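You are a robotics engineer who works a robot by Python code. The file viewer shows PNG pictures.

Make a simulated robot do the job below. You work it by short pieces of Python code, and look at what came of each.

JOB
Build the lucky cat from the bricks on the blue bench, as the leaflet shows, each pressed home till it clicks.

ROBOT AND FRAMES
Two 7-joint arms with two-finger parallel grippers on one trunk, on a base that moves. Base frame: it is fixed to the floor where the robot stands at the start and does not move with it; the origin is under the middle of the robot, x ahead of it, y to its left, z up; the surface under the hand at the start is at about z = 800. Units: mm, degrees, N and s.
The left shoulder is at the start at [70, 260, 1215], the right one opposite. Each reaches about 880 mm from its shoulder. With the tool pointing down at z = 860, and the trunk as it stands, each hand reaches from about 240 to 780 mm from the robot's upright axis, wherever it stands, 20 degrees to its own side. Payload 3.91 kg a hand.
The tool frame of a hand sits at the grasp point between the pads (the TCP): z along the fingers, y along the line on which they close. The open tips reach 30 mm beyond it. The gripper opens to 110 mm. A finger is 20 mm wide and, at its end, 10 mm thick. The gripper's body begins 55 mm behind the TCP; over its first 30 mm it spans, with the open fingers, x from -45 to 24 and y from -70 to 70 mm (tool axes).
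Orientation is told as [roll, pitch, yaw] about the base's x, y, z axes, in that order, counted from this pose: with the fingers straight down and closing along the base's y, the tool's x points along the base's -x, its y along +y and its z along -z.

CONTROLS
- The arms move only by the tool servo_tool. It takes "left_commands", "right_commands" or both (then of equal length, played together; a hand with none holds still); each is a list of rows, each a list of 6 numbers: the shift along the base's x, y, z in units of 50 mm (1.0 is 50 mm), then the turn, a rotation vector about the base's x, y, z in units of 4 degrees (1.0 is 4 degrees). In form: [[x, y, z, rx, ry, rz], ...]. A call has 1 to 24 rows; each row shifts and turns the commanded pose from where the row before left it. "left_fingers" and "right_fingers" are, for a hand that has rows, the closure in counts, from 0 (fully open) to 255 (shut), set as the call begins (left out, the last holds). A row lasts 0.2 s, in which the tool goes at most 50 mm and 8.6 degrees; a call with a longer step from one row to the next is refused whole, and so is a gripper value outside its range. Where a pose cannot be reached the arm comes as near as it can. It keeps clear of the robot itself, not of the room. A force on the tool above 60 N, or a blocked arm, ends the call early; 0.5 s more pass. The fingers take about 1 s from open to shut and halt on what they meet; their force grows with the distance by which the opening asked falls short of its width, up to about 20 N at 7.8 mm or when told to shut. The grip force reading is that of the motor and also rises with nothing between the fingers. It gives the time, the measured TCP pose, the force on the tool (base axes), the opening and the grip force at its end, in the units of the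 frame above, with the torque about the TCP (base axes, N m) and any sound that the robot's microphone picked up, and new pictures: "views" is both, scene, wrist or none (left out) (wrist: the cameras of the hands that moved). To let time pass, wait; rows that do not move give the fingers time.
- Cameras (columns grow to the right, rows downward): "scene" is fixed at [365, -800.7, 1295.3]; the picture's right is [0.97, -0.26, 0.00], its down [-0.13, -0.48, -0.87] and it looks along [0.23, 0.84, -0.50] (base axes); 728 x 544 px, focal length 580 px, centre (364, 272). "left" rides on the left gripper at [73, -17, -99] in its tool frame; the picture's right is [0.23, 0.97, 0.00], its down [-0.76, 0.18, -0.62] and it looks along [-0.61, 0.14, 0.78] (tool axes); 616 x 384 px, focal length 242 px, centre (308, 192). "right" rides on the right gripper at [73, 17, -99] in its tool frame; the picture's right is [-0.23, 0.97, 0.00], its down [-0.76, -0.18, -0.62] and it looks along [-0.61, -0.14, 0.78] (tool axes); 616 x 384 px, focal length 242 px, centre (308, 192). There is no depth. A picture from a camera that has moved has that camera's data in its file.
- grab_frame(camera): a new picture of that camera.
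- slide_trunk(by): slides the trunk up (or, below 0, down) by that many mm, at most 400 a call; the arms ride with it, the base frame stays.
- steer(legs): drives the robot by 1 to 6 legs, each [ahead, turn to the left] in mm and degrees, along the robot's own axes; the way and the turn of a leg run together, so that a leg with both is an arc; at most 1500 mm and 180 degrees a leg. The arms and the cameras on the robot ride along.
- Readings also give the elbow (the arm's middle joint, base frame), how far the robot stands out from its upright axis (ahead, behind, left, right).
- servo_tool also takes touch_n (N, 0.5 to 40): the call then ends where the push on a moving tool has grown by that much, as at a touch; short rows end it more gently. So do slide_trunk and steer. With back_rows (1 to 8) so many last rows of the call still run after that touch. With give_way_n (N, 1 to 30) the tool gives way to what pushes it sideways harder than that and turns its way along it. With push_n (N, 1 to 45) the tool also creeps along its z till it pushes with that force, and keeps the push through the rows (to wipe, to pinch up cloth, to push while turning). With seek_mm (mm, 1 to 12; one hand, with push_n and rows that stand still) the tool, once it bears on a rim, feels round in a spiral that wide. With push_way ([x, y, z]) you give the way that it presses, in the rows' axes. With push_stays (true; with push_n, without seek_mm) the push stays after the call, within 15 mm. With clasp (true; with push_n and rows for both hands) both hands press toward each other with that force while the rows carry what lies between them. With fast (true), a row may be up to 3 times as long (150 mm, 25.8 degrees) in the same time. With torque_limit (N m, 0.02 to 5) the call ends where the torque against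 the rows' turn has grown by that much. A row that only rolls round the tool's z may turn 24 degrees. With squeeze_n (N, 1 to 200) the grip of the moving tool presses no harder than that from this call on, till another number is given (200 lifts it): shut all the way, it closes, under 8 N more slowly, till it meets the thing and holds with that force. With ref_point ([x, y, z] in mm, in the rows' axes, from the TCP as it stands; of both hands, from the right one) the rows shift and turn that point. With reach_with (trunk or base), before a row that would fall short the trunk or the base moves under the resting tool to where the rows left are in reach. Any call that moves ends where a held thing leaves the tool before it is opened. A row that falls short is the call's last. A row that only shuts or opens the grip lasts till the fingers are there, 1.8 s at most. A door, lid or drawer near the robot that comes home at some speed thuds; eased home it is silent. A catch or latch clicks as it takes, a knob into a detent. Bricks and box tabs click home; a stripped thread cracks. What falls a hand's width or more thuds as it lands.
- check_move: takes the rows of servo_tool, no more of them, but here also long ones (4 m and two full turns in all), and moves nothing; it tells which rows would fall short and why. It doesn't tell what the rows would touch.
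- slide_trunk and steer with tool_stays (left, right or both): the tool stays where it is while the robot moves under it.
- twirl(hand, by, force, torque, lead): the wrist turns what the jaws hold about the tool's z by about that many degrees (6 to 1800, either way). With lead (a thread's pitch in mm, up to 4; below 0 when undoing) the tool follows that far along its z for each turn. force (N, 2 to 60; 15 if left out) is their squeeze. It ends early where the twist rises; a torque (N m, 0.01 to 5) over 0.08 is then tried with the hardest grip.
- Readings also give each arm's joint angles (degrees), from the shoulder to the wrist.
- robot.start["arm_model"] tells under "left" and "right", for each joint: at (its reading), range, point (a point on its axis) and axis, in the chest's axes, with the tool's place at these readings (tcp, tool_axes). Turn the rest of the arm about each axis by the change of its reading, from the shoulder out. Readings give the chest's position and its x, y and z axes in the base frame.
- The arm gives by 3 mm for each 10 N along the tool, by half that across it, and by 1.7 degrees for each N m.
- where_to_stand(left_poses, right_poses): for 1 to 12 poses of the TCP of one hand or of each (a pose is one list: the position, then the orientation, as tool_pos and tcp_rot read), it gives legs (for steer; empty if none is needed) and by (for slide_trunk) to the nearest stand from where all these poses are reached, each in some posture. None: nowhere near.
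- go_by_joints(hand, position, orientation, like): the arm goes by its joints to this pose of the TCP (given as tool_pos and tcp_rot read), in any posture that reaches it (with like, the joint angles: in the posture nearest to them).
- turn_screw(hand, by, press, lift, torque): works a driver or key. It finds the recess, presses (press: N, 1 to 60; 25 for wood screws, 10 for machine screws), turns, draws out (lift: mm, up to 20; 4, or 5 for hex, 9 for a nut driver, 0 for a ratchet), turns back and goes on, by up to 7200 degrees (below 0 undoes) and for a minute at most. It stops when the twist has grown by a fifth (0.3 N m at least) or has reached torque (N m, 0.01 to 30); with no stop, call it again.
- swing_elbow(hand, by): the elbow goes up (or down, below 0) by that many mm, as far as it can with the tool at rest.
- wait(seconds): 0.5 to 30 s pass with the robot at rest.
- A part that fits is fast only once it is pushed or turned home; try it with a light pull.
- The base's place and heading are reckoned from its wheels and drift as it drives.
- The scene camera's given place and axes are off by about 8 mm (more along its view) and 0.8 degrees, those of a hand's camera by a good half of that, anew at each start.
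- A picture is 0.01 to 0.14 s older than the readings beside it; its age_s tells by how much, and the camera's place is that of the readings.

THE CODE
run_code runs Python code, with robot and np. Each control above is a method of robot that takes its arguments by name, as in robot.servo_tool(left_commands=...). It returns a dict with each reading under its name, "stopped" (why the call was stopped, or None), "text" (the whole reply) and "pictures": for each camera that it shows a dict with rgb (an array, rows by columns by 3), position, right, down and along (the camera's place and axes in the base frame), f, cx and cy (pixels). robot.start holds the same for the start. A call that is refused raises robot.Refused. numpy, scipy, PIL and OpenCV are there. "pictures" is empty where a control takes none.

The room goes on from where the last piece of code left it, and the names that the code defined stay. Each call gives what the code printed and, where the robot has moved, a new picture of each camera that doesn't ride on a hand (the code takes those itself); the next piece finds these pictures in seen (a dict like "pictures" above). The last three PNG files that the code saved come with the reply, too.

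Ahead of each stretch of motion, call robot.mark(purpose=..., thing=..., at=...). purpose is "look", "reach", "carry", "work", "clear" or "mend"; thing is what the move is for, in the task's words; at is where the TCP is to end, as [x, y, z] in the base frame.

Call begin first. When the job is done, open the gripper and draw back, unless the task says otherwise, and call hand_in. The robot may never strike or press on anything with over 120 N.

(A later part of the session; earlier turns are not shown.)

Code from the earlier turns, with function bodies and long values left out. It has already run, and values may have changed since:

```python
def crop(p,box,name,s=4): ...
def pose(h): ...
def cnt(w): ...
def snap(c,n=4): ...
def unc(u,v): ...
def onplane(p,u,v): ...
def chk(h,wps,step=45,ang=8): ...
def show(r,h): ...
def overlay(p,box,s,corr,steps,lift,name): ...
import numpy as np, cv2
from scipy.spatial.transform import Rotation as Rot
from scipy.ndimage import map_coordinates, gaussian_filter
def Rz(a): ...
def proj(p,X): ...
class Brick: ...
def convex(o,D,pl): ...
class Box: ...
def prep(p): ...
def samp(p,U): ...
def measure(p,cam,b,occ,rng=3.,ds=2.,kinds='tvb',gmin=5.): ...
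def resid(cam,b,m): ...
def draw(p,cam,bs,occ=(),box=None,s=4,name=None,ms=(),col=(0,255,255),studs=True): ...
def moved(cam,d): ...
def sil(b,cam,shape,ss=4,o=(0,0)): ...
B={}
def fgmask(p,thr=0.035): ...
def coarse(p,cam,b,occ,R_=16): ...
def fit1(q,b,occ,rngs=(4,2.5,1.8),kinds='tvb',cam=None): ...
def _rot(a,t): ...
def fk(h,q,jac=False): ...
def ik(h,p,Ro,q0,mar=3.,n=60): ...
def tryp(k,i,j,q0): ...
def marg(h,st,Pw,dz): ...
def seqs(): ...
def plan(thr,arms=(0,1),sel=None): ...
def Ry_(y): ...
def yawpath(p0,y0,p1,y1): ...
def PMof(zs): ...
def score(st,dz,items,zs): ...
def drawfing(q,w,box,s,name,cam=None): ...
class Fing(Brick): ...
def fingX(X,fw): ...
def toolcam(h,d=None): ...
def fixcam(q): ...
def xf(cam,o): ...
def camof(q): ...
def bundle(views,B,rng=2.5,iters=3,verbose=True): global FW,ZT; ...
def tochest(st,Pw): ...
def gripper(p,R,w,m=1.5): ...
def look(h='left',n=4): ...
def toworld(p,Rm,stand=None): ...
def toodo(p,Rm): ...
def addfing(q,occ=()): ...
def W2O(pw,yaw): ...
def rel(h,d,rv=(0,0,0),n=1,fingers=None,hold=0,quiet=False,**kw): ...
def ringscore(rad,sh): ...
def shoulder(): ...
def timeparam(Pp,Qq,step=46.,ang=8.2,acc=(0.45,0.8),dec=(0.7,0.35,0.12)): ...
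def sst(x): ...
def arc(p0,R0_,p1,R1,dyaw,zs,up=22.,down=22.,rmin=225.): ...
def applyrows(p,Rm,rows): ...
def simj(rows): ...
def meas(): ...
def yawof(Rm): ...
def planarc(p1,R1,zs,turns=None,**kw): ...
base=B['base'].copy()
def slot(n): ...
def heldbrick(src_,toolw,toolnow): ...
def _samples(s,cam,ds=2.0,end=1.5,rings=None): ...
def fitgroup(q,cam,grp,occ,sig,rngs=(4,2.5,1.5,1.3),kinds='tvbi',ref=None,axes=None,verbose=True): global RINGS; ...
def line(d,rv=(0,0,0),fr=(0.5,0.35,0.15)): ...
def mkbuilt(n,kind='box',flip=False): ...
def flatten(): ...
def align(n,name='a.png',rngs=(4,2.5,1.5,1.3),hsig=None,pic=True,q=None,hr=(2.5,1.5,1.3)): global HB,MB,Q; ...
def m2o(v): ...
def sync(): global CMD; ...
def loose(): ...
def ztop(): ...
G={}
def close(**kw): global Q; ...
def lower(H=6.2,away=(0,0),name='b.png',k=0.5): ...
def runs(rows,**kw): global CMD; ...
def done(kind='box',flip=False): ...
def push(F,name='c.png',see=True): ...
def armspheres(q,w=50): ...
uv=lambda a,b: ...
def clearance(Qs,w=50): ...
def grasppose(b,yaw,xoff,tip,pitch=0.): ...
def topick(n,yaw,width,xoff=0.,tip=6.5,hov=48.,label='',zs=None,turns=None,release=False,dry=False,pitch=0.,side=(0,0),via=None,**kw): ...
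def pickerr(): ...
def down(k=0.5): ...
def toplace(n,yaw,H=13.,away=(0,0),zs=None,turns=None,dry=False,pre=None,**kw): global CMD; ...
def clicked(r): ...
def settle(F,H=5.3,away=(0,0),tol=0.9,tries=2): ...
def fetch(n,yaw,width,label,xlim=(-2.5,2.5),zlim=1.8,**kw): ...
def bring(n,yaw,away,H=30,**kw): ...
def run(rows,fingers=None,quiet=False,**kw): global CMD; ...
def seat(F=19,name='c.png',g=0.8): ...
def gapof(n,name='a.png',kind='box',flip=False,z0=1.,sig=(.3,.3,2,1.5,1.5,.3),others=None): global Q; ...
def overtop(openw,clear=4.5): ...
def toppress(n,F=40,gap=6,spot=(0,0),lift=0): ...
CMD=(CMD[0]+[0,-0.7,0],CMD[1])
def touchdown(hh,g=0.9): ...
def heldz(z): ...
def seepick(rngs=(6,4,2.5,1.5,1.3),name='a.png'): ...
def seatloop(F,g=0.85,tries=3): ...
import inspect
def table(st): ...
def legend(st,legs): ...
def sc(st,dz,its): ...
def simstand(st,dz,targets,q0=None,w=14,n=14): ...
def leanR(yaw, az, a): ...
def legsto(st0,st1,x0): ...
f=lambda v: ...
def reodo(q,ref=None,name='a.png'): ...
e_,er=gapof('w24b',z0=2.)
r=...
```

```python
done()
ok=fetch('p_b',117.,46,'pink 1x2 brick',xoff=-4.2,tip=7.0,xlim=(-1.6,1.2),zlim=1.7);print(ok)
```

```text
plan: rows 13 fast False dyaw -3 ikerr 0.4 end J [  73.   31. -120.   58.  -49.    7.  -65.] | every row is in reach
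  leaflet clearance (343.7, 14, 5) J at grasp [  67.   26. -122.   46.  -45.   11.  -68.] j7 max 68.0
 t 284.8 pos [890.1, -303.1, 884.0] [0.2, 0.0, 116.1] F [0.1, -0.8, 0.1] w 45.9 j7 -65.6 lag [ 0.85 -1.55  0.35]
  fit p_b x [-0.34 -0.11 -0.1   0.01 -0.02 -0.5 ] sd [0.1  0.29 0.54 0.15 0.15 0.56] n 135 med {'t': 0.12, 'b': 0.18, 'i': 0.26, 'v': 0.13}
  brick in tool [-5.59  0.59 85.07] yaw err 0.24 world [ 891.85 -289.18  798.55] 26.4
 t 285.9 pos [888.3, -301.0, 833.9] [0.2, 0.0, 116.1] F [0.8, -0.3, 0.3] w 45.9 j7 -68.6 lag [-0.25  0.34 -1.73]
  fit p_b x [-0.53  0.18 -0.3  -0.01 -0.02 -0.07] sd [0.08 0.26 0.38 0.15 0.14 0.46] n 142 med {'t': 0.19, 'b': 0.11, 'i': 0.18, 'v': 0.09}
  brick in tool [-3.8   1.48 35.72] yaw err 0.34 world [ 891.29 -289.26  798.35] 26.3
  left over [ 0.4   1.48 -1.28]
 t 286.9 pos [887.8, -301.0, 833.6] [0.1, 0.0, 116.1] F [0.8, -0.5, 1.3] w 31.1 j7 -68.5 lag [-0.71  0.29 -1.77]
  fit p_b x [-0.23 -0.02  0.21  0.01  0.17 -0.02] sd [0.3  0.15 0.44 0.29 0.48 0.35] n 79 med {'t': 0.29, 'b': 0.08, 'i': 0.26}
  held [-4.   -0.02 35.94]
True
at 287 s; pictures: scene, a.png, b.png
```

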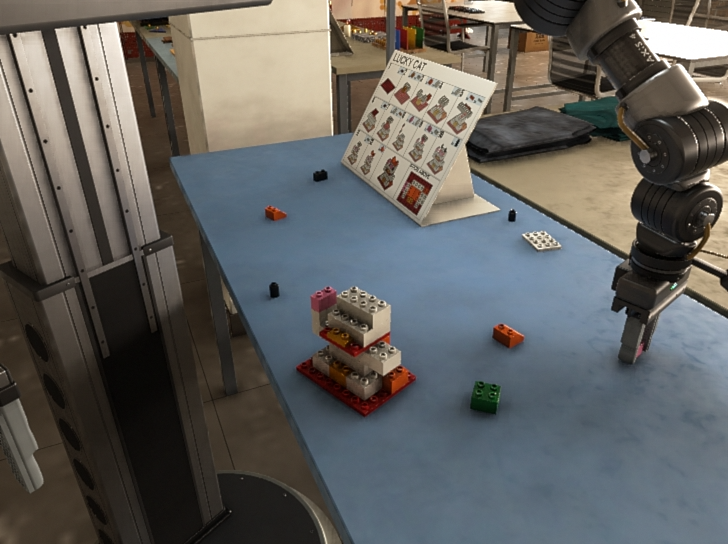

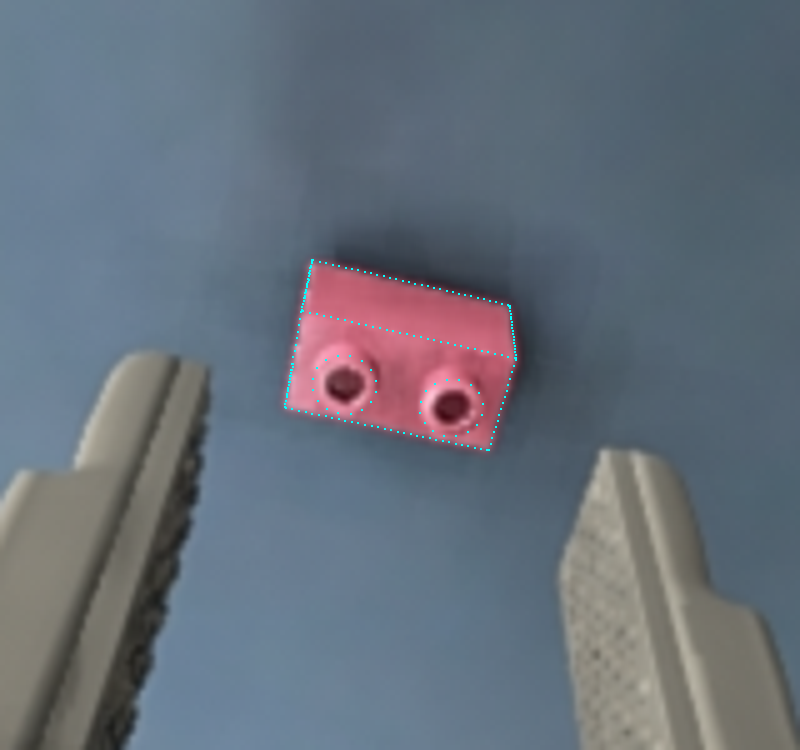

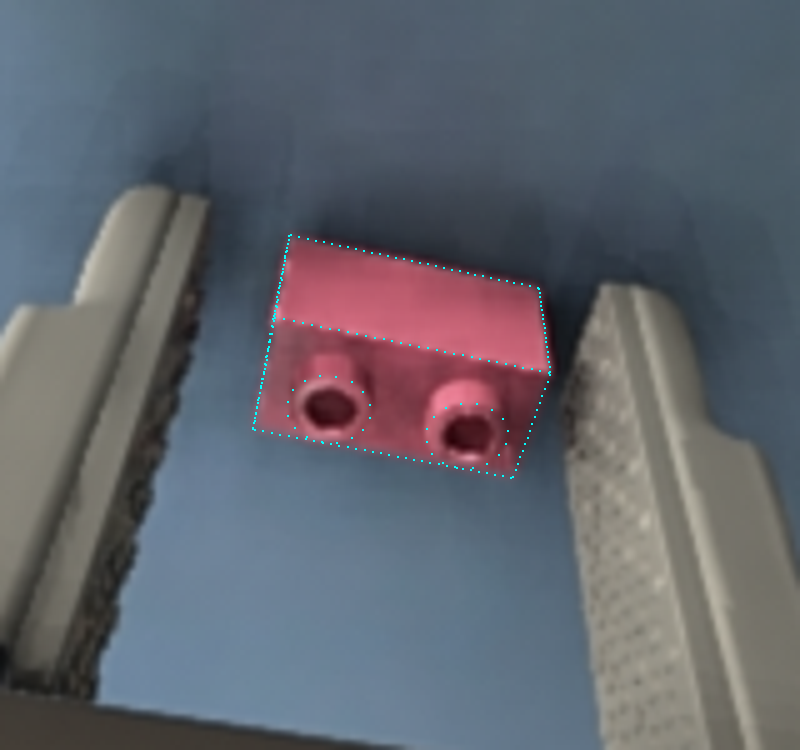

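```python
heldz(35.6)
ok=bring('p12b',base.yaw+90,(0,-1));print(ok,G['e'])
```

```text
held [-3.76  0.   35.6 ]
plan: rows 14 fast False dyaw -87 ikerr 0.2 end J [  77.    5. -126.  123.  -64.  -30.  -71.] | every row is in reach
  leaflet clearance (344.1, 0, 5) j7 max 74.0
 t 290.1 pos [508.0, -235.1, 953.9] [0.2, 0.1, 29.4] F [-0.6, 0.0, 0.9] w 31.1 j7 -71.7 lag [ 3.67 -0.69  0.05]
  fit base x [-0.5  -1.25  0.1  -0.14 -0.04 -0.11] sd [0.06 0.07 0.13 0.06 0.07 0.06] n 1515 med {'t': 0.27, 'b': 0.17, 'i': 0.24, 'v': 0.33}
  fit p_b x [-0.19  0.01  0.18 -0.    0.2   0.02] sd [0.37 0.18 0.56 0.29 0.55 0.35] n 77 med {'t': 0.34, 'b': 0.06, 'i': 0.22}
  ERR [ 2.95  2.01 29.23] rot [-0.44  0.15  0.  ] in tool [-3.92  0.01 35.79] | model [ 519.27 -222.88  798.73] -60.17
 t 291.7 pos [502.7, -233.1, 929.9] [0.2, 0.1, 29.4] F [0.0, 0.4, -0.6] w 31.1 j7 -74.3 lag [ 0.84  0.77 -1.03]
  fit base x [ 0.7   0.81 -0.5  -0.04 -0.06  0.04] sd [0.06 0.07 0.11 0.06 0.06 0.06] n 1331 med {'t': 0.25, 'b': 0.15, 'i': 0.25, 'v': 0.26}
  fit p_b x [-0.33  0.02  0.31  0.01 -0.14  0.  ] sd [0.36 0.17 0.52 0.29 0.52 0.34] n 79 med {'t': 0.18, 'b': 0.06, 'i': 0.19}
  ERR [-2.   -1.96  5.7 ] rot [-0.09  0.1   0.01] in tool [-4.12  0.02 35.9 ] | model [ 520.3  -223.2   798.14] -60.13
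True (array([-2.  , -1.96,  5.7 ]), array([-0.09,  0.1 ,  0.01]))
at 292 s; pictures: scene, a.png, b.png
```

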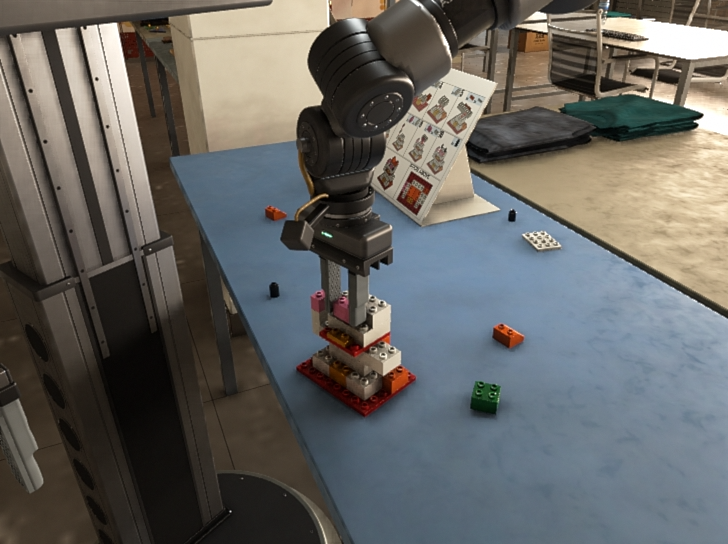

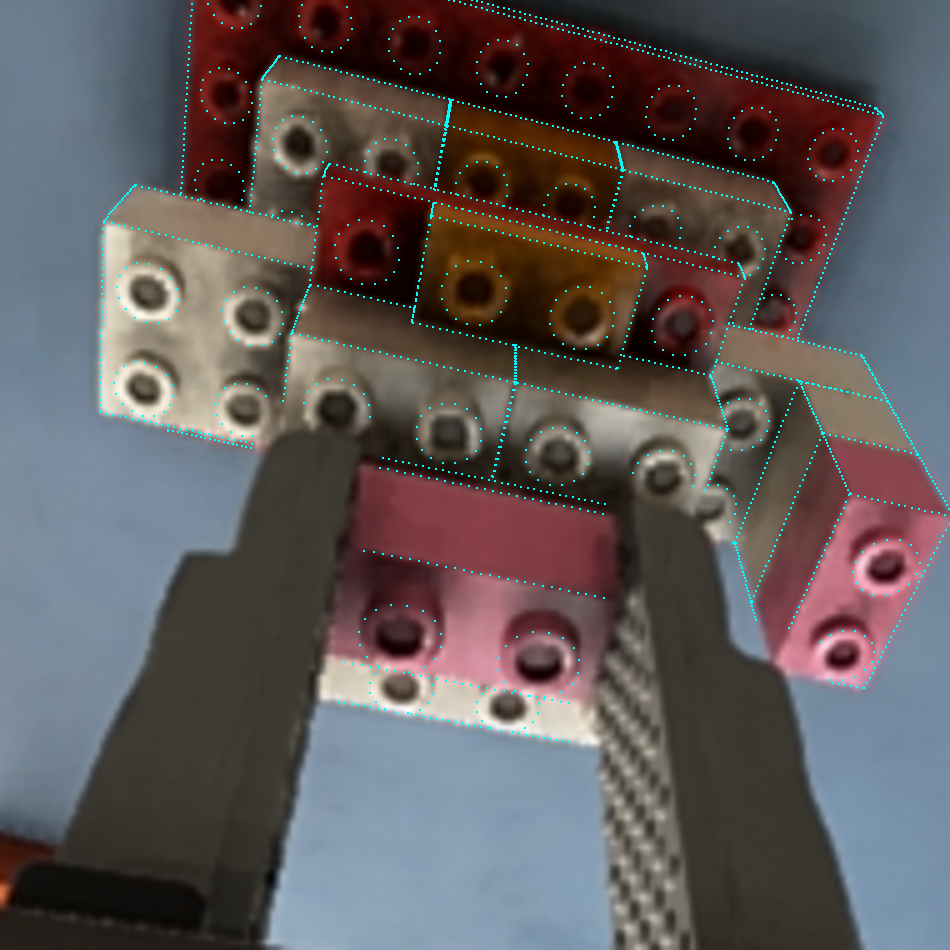

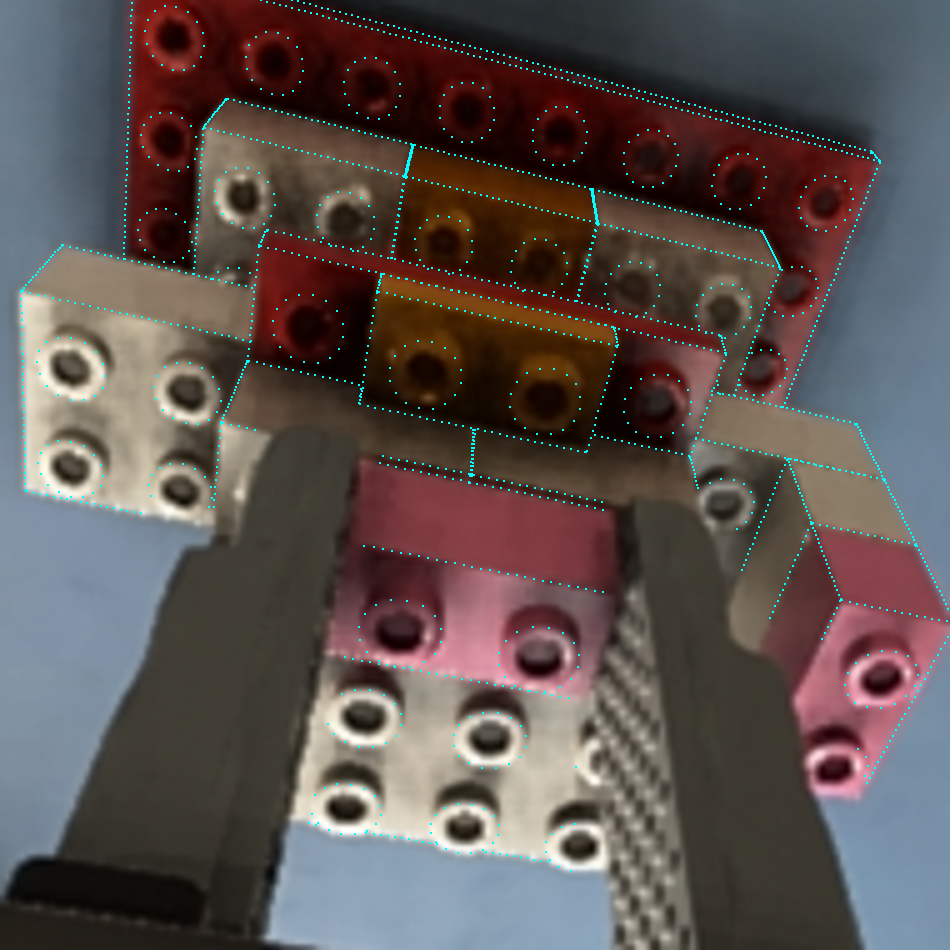

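```python
r=seat(11,g=0.95);print(clicked(r),G['e'])
```

```text
t 293.4 pos [504.8, -233.8, 927.6] [0.2, 0.1, 29.5] F [0.0, -0.1, 0.9] w 31.1 j7 -75.2 lag [ 0.26  0.7  11.02]
   >> stopped in row 6 (left hand): the force on the tool changed by as much as was asked; the commanded pose now lies on the row's line, as far along as th
  fit base x [-0.15  0.75 -0.58 -0.11 -0.1  -0.11] sd [0.06 0.07 0.11 0.06 0.06 0.06] n 1357 med {'t': 0.26, 'b': 0.14, 'i': 0.22, 'v': 0.24}
  fit p_b x [-0.53  0.04  0.61  0.02 -0.19 -0.01] sd [0.45 0.17 0.66 0.37 0.58 0.34] n 79 med {'t': 0.22, 'b': 0.09, 'i': 0.14}
  ERR [-0.02 -0.83  3.52] rot [-0.04  0.09  0.11] in tool [-4.33  0.04 36.2 ] | model [ 520.81 -222.93  798.06] -60.23
False (array([-0.02, -0.83,  3.52]), array([-0.04,  0.09,  0.11]))
at 293 s; pictures: scene, c.png
```

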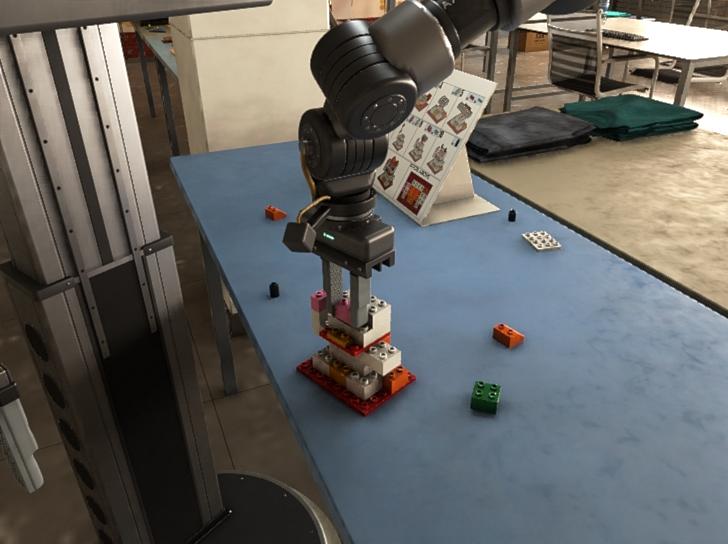

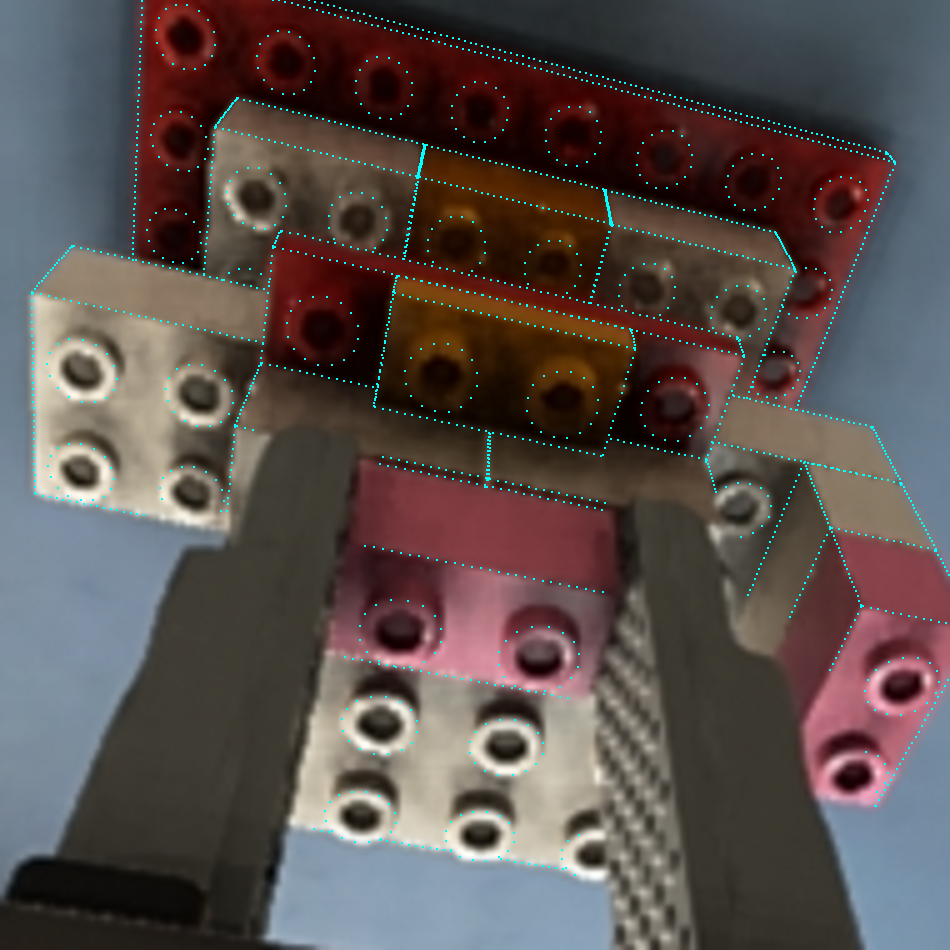

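```python
heldz(35.6);G['e']=(np.array([0.,-1.3,4.1]),np.zeros(3))
r=seat(12,g=1.0);print(clicked(r),G['e'])
```

```text
held [-3.76  0.   35.6 ]
 t 295.5 pos [505.2, -233.3, 923.4] [0.0, 0.0, 29.4] F [0.1, -0.7, 0.0] w 31.1 j7 -75.9 lag [-0.47  0.56  7.8 ]
   >> heard: click
   >> stopped in row 8 (left hand): the force on the tool changed by as much as was asked; the commanded pose now lies on the row's line, as far along as th
  fit base x [ 0.07 -0.3  -0.9  -0.04 -0.1   0.08] sd [0.06 0.07 0.1  0.06 0.06 0.06] n 1384 med {'t': 0.26, 'b': 0.15, 'i': 0.21, 'v': 0.28}
  fit p_b x [-0.32  0.02  0.42 -0.01  0.31  0.02] sd [0.61 0.18 0.82 0.38 1.37 0.36] n 42 med {'t': 0.21, 'i': 0.18}
  ERR [-0.04  0.22 -0.58] rot [-0.47 -0.06 -0.04] in tool [-4.03  0.02 36.04] | model [ 520.61 -223.29  797.75] -60.15
True (array([-0.04,  0.22, -0.58]), array([-0.47, -0.06, -0.04]))
at 295 s; pictures: scene, c.png
```

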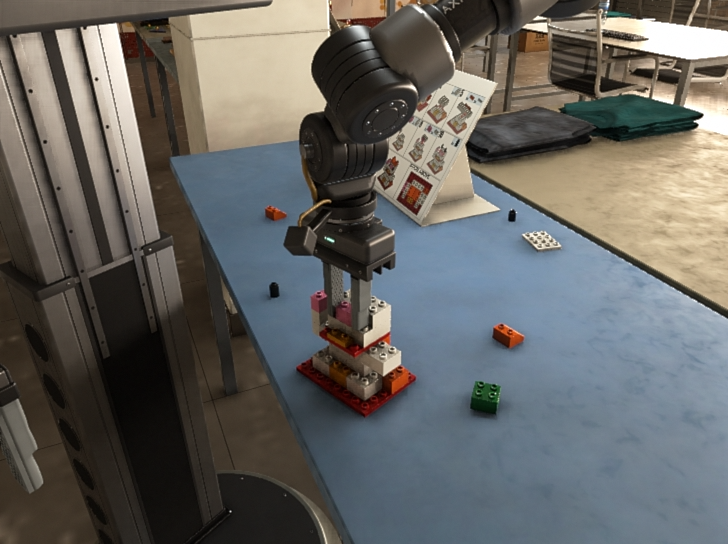

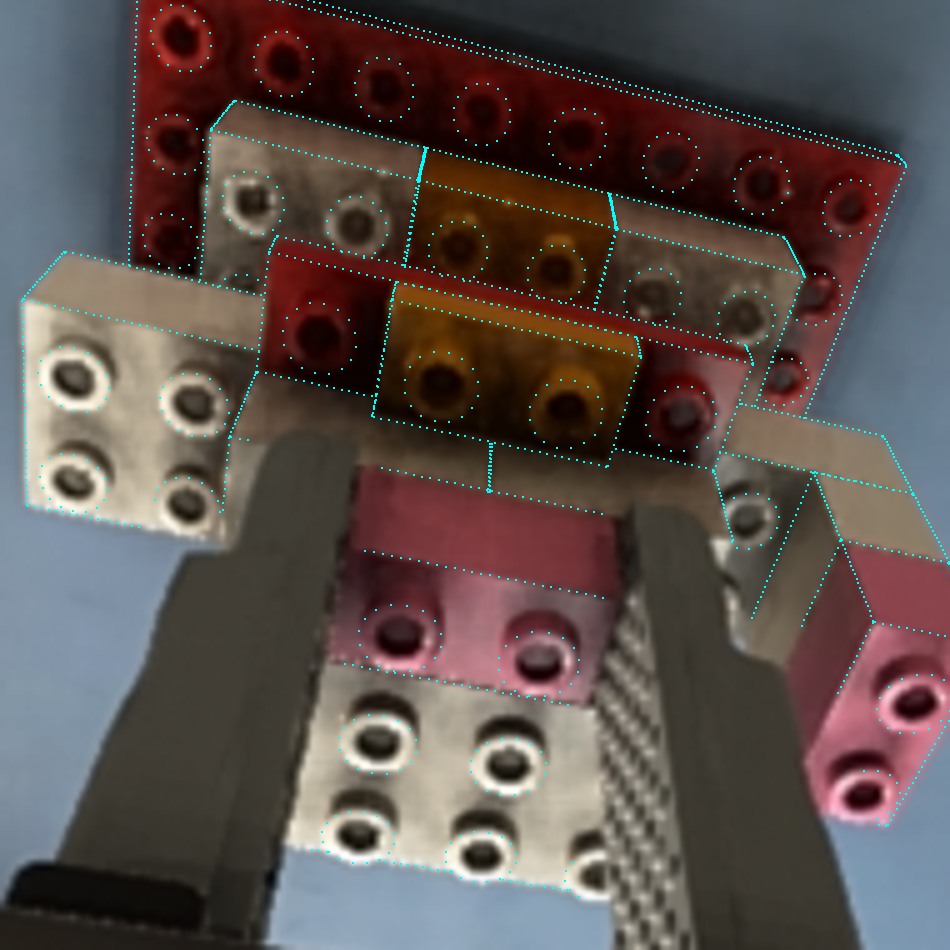

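```python
done()
_grasppose0=grasppose
LEAN=[0.,0.]
def grasppose(b,yaw,xoff,tip,pitch=0.):
    if LEAN[1]==0: return _grasppose0(b,yaw,xoff,tip,pitch)
    Rt=leanR(yaw,LEAN[0],LEAN[1]);tipc=b.c+[0,0,tip]-Rt[:,0]*xoff
    return tipc-Rt[:,2]*30,Rt
for yaw,a,hov,side in((60,6,20,(0,0)),(65,6,20,(0,0)),(60,7,20,(3,-4)),(75,7,20,(3,-4))):
    LEAN[:]=[yaw-90,a];print(yaw,a,side)
    topick('k_b',yaw,34,xoff=-5.3,tip=20.5,hov=hov,side=side,label='black round brick',dry=True)
s=snap('scene');crop(s,(400,60,560,260),'a.png',5)
```

```text
60 6 (0, 0)
plan: rows 18 fast False dyaw 30 ikerr 0.2 end J [  69.   73. -143.   72.  -22.   15. -146.] | every row is in reach
  leaflet clearance (7.2, 13, 31) J at grasp [  64.   70. -142.   68.  -18.   16. -144.] j7 max 156.0
65 6 (0, 0)
plan: rows 18 fast False dyaw 35 ikerr 0.2 end J [  69.   74. -143.   71.  -22.   16. -142.] | every row is in reach
  leaflet clearance (7.9, 14, 32) J at grasp [  63.   71. -142.   68.  -17.   17. -139.] j7 max 152.0
60 7 (3, -4)
plan: rows 18 fast False dyaw 30 ikerr 0.2 end J [  69.   72. -142.   70.  -24.   17. -146.] | every row is in reach
  leaflet clearance (12.8, 13, 31) J at grasp [  63.   70. -142.   67.  -19.   18. -144.] j7 max 156.0
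75 7 (3, -4)
plan: rows 18 fast False dyaw 45 ikerr 0.2 end J [  68.   73. -142.   69.  -22.   19. -132.] | every row is in reach
  leaflet clearance (13.6, 14, 32) J at grasp [  62.   70. -141.   66.  -18.   20. -130.] j7 max 143.0
at 295 s; pictures: scene, a.png
```

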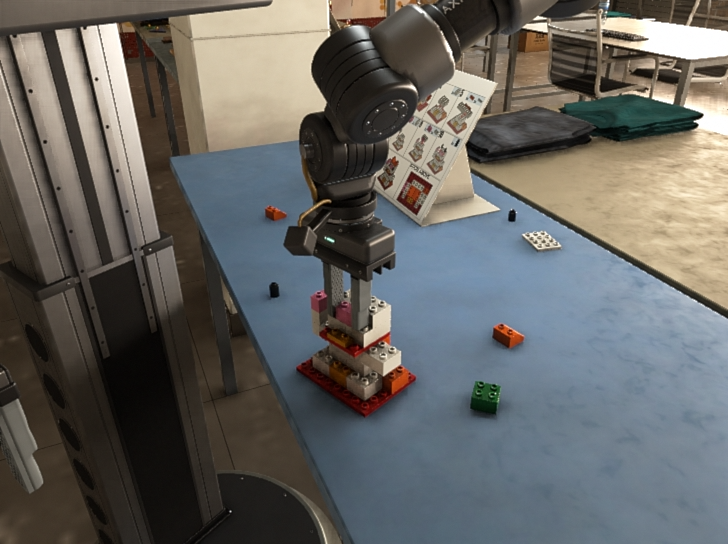

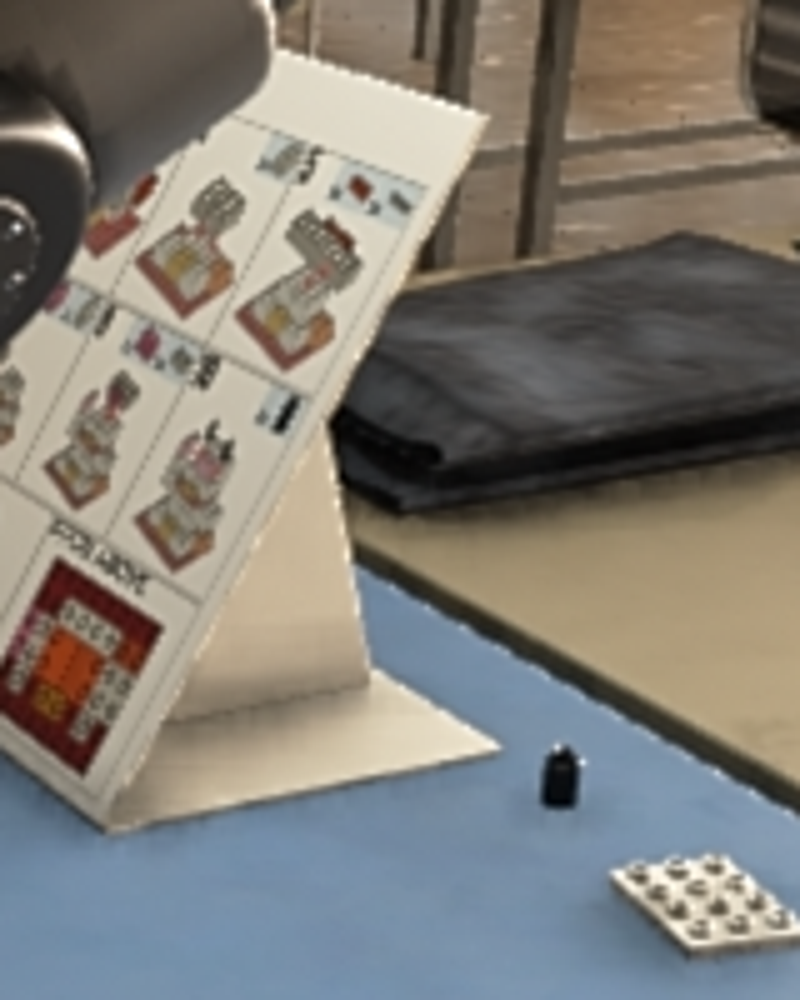

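```python
from scipy.interpolate import PchipInterpolator
def curve(ptsw,Rw1,t0=0.12,t1=0.8,vmax=46.):
    """smooth rows from CMD through world points; turn between path fractions t0..t1"""
    P=np.array([CMD[0]]+[toodo(p,Rw1)[0] for p in ptsw]);R1=toodo(ptsw[-1],Rw1)[1]
    s=np.r_[0,np.cumsum(np.linalg.norm(np.diff(P,axis=0),axis=1))];f=PchipInterpolator(s,P)
    D=f(np.linspace(0,s[-1],600));a=np.r_[0,np.cumsum(np.linalg.norm(np.diff(D,axis=0),axis=1))];L=a[-1]
    rv=np.degrees(Rot.from_matrix(R1@CMD[1].T).as_rotvec())
    for n in range(4,25):
        w=np.ones(n);w[:2]=[.45,.8];w[-3:]=[.75,.45,.2];fr=np.r_[0,np.cumsum(w)/w.sum()]
        X=np.array([np.interp(fr*L,a,D[:,k]) for k in range(3)]).T;u=np.clip((fr-t0)/(t1-t0),0,1)
        dX=np.diff(X,axis=0);dR=np.diff(u)[:,None]*rv
        if np.linalg.norm(dX,axis=1).max()<=vmax and np.linalg.norm(dR,axis=1).max()<=8.3: break
    return np.c_[dX/50,dR/4].tolist()
def clearlist(rows,w):
    Qs,en=simj(rows);return [clearance([q],w)[0] for q in Qs],Qs
LEAN[:]=[-22,7];yaw=68
b=B['k_b'];pw,Rw=grasppose(b,yaw,-5.3,20.5)
p0=toworld(*CMD)[0]
pts=[p0+[0,0,38],p0+[40,15,58],[760,-100,930],[925,30,892],pw+[14,-45,24],pw+[2,-4,20]]
rows=curve(pts,Rw);cl,Qs=clearlist(rows,34);print(len(rows),cl,Qs[-1].round())
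print(np.round(np.cumsum(np.array(rows)[:,:3],0)*50+CMD[0]))
print(robot.check_move(left_commands=rows)['text'])
print(clearlist(rows+line([-2,4,-20]),14)[0][-3:])
```

```text
18 [459.3, 465.0, 435.7, 401.3, 365.8, 330.3, 295.1, 260.8, 227.8, 196.9, 167.9, 140.9, 115.8, 92.1, 72.6, 54.2, 41.2, 34.1] [  66.   73. -138.   70.  -25.   17. -140.]
[[ 506. -234.  943.]
 [ 516. -230.  973.]
 [ 555. -215.  981.]
 [ 595. -198.  976.]
 [ 633. -179.  967.]
 [ 670. -159.  956.]
 [ 706. -139.  945.]
 [ 742. -117.  934.]
 [ 778.  -94.  925.]
 [ 815.  -71.  918.]
 [ 850.  -47.  911.]
 [ 884.  -20.  903.]
 [ 914.    9.  895.]
 [ 941.   42.  886.]
 [ 962.   79.  876.]
 [ 963.  111.  871.]
 [ 957.  129.  869.]
 [ 953.  137.  869.]]
every row is in reach
[32.9, 33.3, 33.7]
at 295 s; pictures: scene
```

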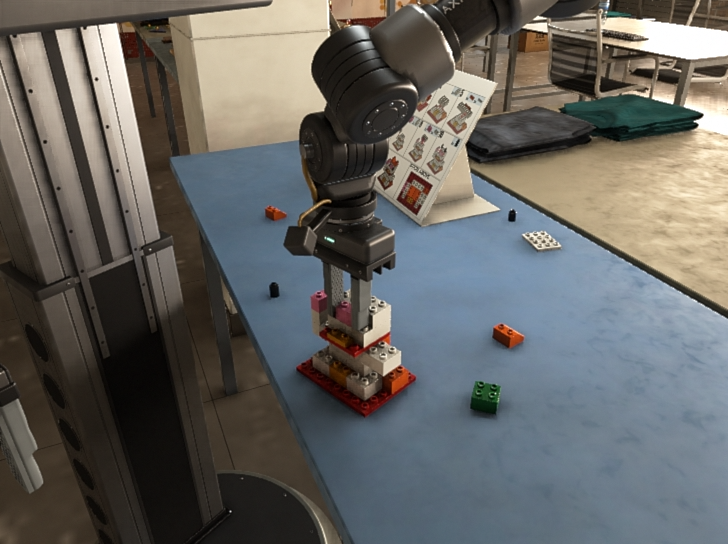

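```python
def topick2(n,yaw,width,xoff,tip,label,mid,hovd,release=None,lift=30,dry=False,**kw):
    global CMD
    b=B[n];pw,Rw=grasppose(b,yaw,xoff,tip);keep=CMD
    CMD=(keep[0]+[0,0,lift],keep[1]);p0=toworld(*CMD)[0]
    pts=mid(p0,pw)+[pw+hovd];rows=curve(pts,Rw,**kw);CMD=keep
    rows=line([0,0,lift],fr=(.35,.65))+rows
    cl,Qs=clearlist(rows,width);txt=robot.check_move(left_commands=rows)['text'];print(len(rows),'clear',min(cl),Qs[-1].round(),txt)
    if dry or min(cl)<15 or 'every row' not in txt: return False
    G.update(n=n,dy=yaw-b.yaw,xoff=xoff,tip=tip,width=width,label=label,pitch=0.,want=Rw.T@(b.c-pw))
    if release:
        robot.mark(purpose='clear',thing=G.get('last',label),at=[float(x) for x in CMD[0]])
        run([[0]*6],fingers=cnt(release),quiet=True)
    robot.mark(purpose='reach',thing=label,at=[float(x) for x in toodo(pw,Rw)[0]]);G['last']=label
    run(rows,fingers=cnt(width));seepick();return True
LEAN[:]=[-22,6]
ok=topick2('k_b',68,38,-5.3,20.5,'black round brick',lambda p0,pw:[p0+[10,4,20],p0+[55,20,26],[760,-100,930],[925,30,892],pw+[12,-42,23]],[1,-2,19],release=38,t0=.05)
print(ok,pickerr())
s=snap('scene');crop(s,(400,40,620,260),'b.png',4)
```

```text
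19 clear 28.4 [  66.   74. -138.   71.  -24.   16. -140.] every row is in reach
 t 300.4 pos [951.5, 140.6, 870.1] [6.4, 0.1, 67.4] F [0.7, -0.2, -0.1] w 38.2 j7 -145.5 lag [-0.09  1.4   1.95]
  fit k_b x [-0.14  2.77 -0.16 -0.   -0.    0.  ] sd [0.19 0.44 0.68 0.15 0.15 0.  ] n 58 med {'t': 0.17, 'b': 0.63, 'i': 0.16, 'v': 0.64}
  brick in tool [-2.74 -3.69 71.42] yaw err -0.0 world [949.33 154.13 798.49] 163.2
True [ -1.74  -2.09 -21.07]
at 300 s; pictures: scene, a.png, b.png
```

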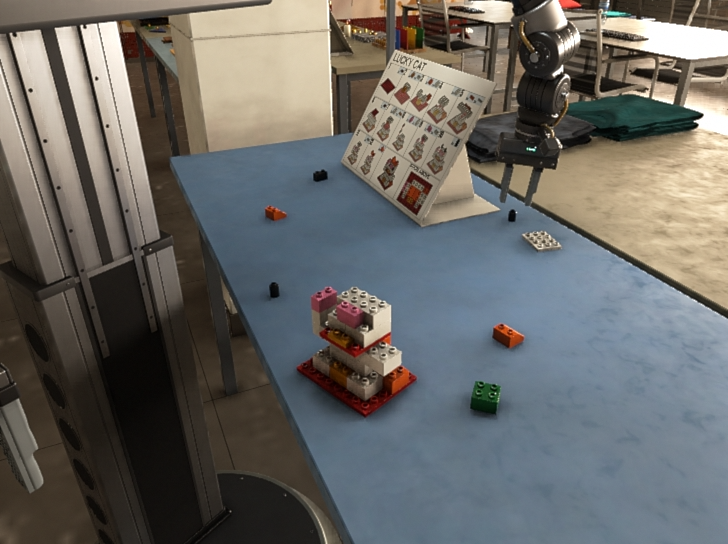

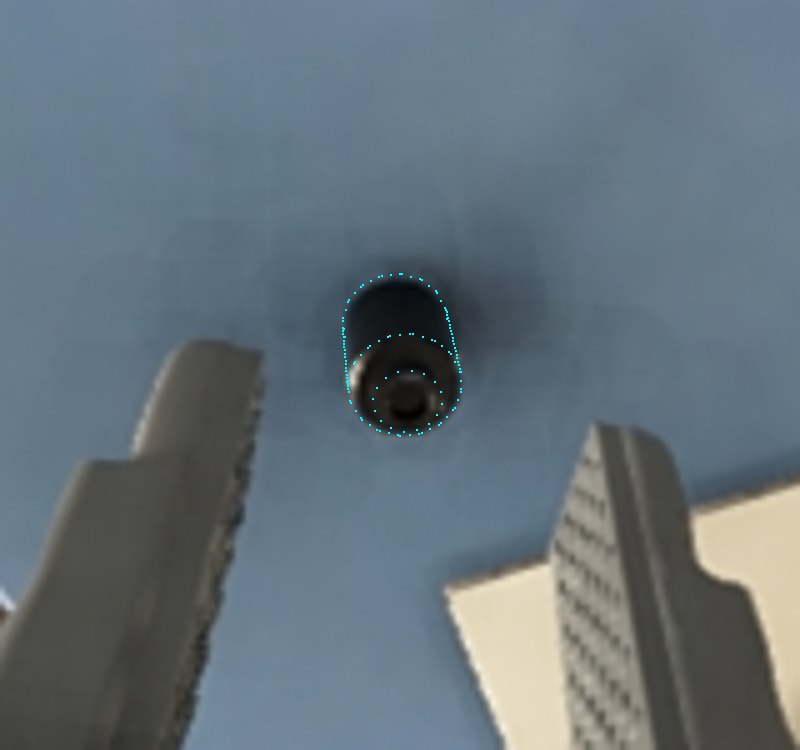

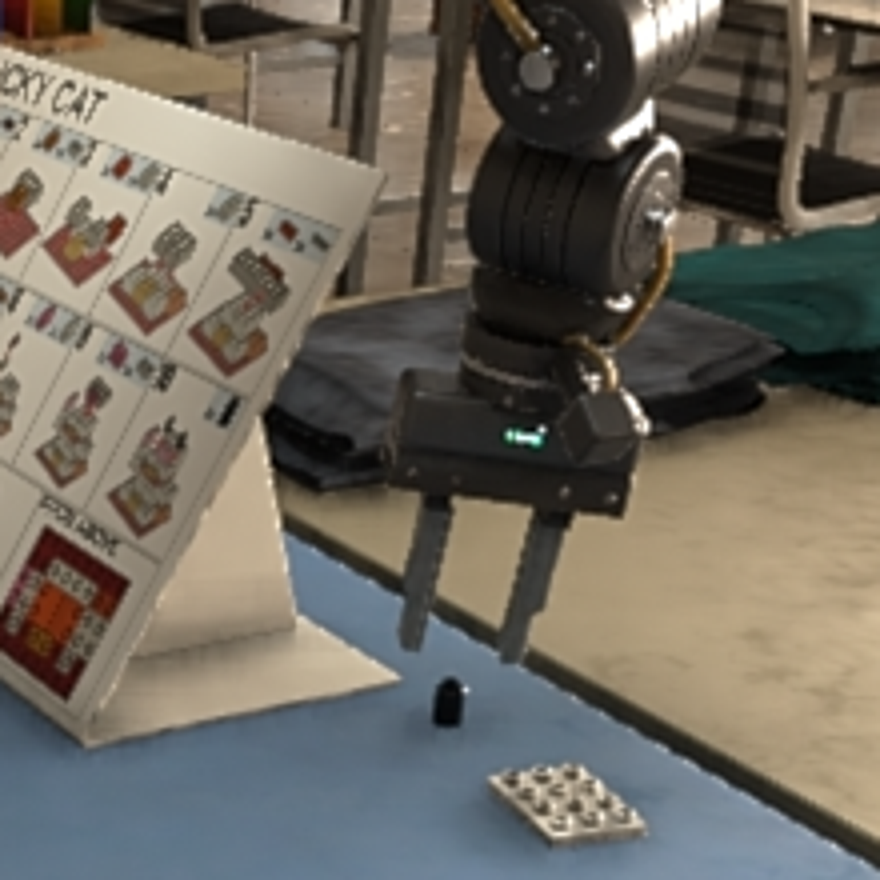

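```python
q=look(n=10);cam=camof(q);c=G['c'];u=proj(cam,c.c+[0,0,12]).round().astype(int)
def gam(q,g=0.5):
    q2=dict(q);q2['rgb']=(255*(q['rgb']/255.)**g).astype(np.uint8);return q2
box=(u[0]-25,u[1]-25,u[0]+25,u[1]+25)
crop(gam(q),box,'a.png',16);draw(gam(q),cam,[c],(),box=box,s=16,name='b.png');print(c.half,G['in'])
```

```text
<bound method Brick.half of <Brick object at 0x7fccbc0b9ad0>> [-2.74 -3.69 71.42]
at 300 s; pictures: a.png, b.png
```

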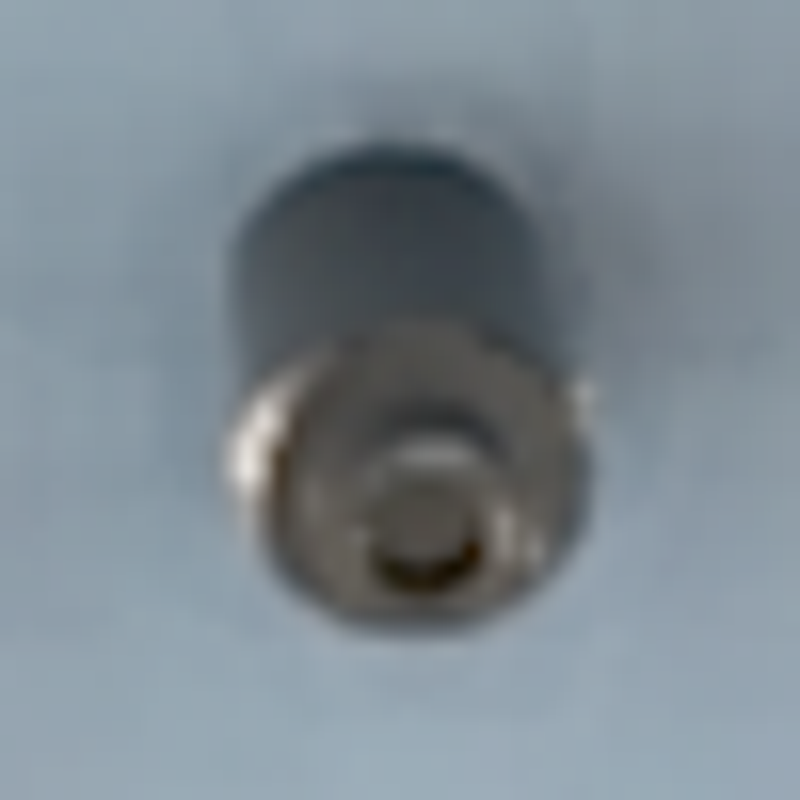

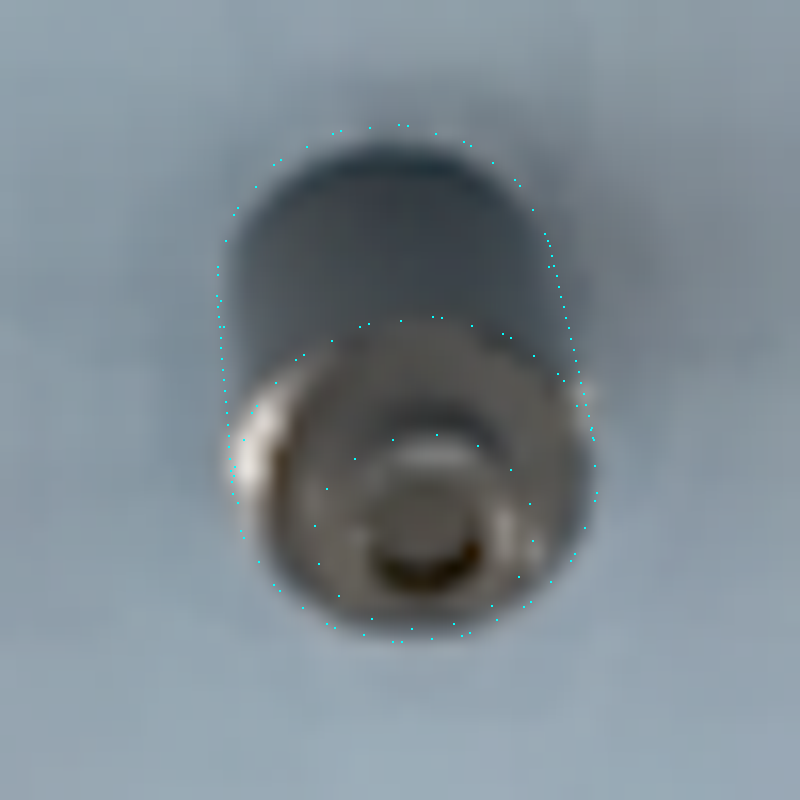

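```python
LEAN[:]=[-22,2.5];b=B['k_b']
pw,Rw=grasppose(b,68,-5.3,19.2+1.3+7.5);po,Ro=toodo(pw,Rw);pm,Rm=pose('left')
d=po-pm+0.5*np.clip(pm-CMD[0],-3,3);rv=np.degrees(Rot.from_matrix(Ro@CMD[1].T).as_rotvec());print(d,rv)
pg,Rg=grasppose(b,68,-5.3,20.5);G['want']=Rg.T@(b.c-pg)
rows=line(d,rv);print(clearlist(rows+line([0,0,-8]),13)[0])
run(rows,fingers=cnt(12.6))
seepick((3,2.5,1.5,1.3),'a.png');print(pickerr(),G['in']-G['want'])
s=snap('scene');crop(s,(400,40,620,260),'b.png',4)
```

```text
[ -3.05  -0.77 -12.65] [-1.35 -3.23 -0.  ]
[22.1, 18.6, 17.3, 18.5, 19.5, 19.9]
 t 301.2 pos [949.1, 138.8, 854.2] [2.9, 0.2, 67.3] F [0.9, 0.5, 0.1] w 12.2 j7 -143.7 lag [ 0.57  0.15 -1.6 ]
  fit k_b x [-1.37  0.34 -0.05 -0.    0.   -0.  ] sd [0.33 0.58 0.69 0.15 0.15 0.  ] n 22 med {'t': 0.34, 'b': 0.43, 'i': 0.2, 'v': 0.29}
  brick in tool [-5.01 -1.56 55.86] yaw err -0.05 world [950.55 153.41 798.6 ] 163.2
[ 0.24 -0.44 -5.41] [ 0.29 -0.66  5.38]
at 301 s; pictures: scene, a.png, b.png
```

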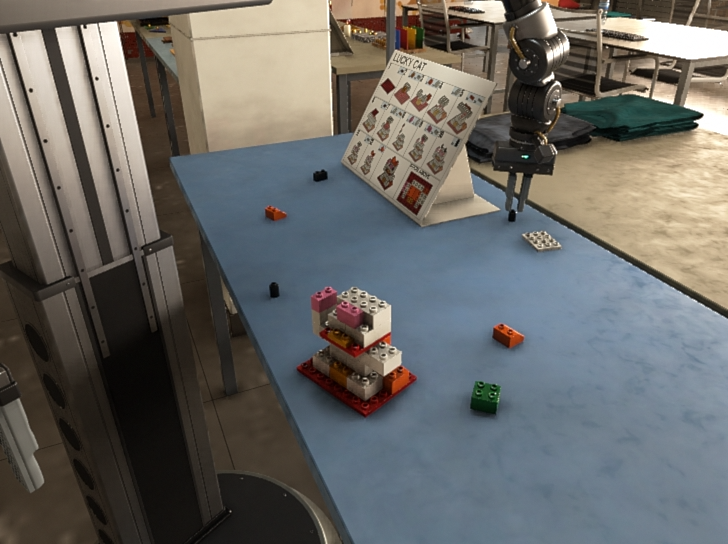

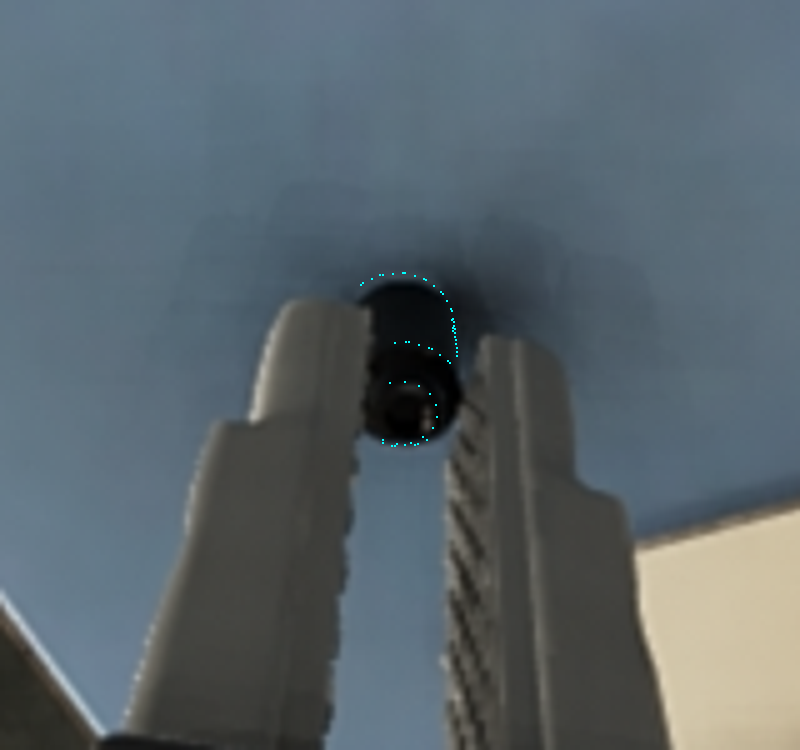

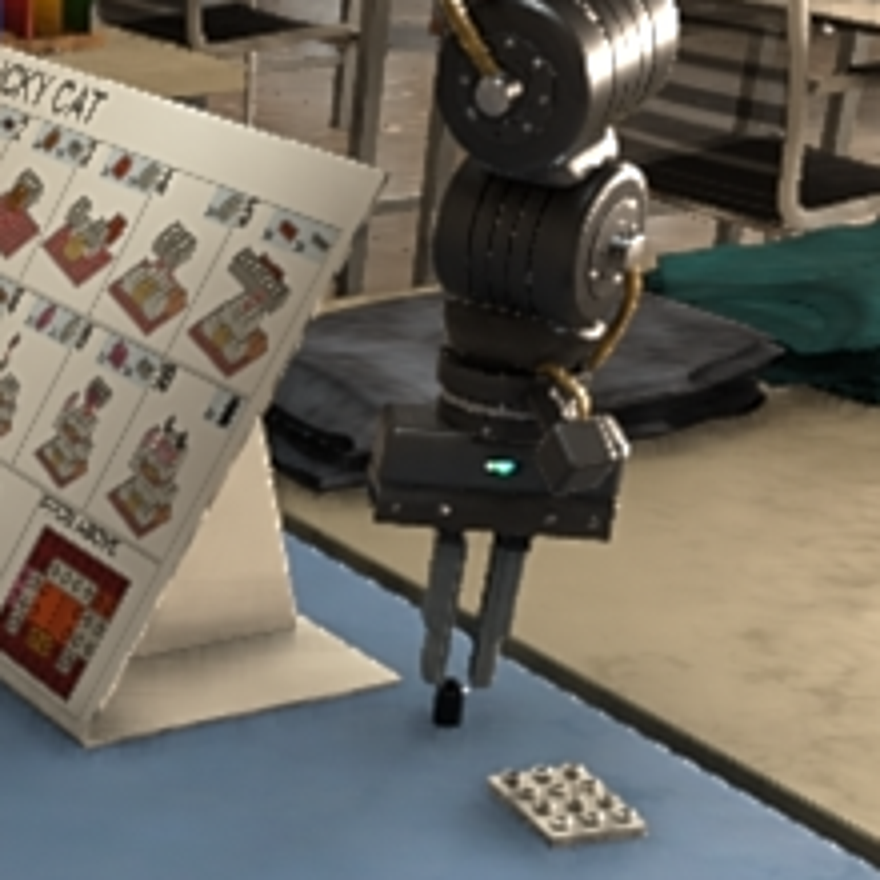

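```python
from scipy.spatial import ConvexHull
def rsil(cam,c,Rm,r,zl,zh,n=72):
    a=np.linspace(0,2*np.pi,n,endpoint=False);ring=np.c_[np.cos(a),np.sin(a),0*a]
    P=np.concatenate([ring*r+[0,0,zl],ring*r+[0,0,zh],ring*4.1+[0,0,23.0]])@Rm.T+c
    U=proj(cam,P);h=ConvexHull(U);return U[h.vertices],h.equations
def redges(q,c,Rm,occ,r=7.4):
    cam=camof(q);U,eq=rsil(cam,c,Rm,r,.3,18.6);U2=np.r_[U,U[:1]];s=np.r_[0,np.cumsum(np.linalg.norm(np.diff(U2,axis=0),axis=1))]
    t=np.arange(0,s[-1],1.0);X=np.c_[np.interp(t,s,U2[:,0]),np.interp(t,s,U2[:,1])]
    N=eq[(X@eq[:,:2].T+eq[:,2]).argmax(1),:2];im=q['rgb'].astype(float);g=im[...,2];out=[];k=np.arange(-3.5,3.51,.25)
    for x,n_ in zip(X,N):
        p=x+k[:,None]*n_;co=[p[:,1]-PO,p[:,0]-PO];v=map_coordinates(g,co,order=1);rr=map_coordinates(im[...,0],co,order=1)
        lo,hi=v[:5].mean(),v[-5:].mean()
        if hi-lo<18 or v[-5:].mean()<rr[-5:].mean()*1.15 or lo>0.5*hi or v[:5].max()>lo+12: continue
        m=(lo+hi)/2;i=np.argmax(v>m)
        if i==0: continue
        out.append(x+n_*(k[i-1]+.25*(m-v[i-1])/(v[i]-v[i-1])))
    return np.array(out)
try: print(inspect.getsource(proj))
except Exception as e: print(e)
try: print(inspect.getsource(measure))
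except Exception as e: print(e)
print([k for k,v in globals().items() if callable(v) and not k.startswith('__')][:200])
```

```text
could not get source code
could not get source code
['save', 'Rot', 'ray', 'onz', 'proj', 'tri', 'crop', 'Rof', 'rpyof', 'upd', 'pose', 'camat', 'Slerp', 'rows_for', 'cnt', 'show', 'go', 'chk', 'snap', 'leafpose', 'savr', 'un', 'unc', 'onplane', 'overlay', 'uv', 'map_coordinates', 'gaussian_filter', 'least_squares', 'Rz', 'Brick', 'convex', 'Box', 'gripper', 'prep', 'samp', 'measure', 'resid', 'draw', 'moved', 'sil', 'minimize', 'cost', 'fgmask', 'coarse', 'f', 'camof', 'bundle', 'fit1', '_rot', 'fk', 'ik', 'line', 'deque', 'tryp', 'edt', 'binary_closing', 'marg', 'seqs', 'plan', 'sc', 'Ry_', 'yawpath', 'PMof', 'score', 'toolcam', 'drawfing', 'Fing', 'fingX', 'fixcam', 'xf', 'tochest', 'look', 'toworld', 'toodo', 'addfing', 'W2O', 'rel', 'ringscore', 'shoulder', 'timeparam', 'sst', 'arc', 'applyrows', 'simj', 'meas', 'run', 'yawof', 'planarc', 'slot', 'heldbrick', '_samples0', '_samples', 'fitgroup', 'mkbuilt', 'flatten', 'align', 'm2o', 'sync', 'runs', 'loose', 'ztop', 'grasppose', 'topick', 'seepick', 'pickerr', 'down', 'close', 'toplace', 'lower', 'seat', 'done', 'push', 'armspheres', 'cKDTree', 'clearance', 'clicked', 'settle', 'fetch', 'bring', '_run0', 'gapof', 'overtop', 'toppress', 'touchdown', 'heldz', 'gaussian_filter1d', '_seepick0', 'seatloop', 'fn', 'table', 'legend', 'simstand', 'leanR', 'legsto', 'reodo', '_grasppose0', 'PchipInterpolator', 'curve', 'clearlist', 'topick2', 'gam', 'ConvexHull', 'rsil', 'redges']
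at 301 s; pictures: none, as the robot has not moved
```

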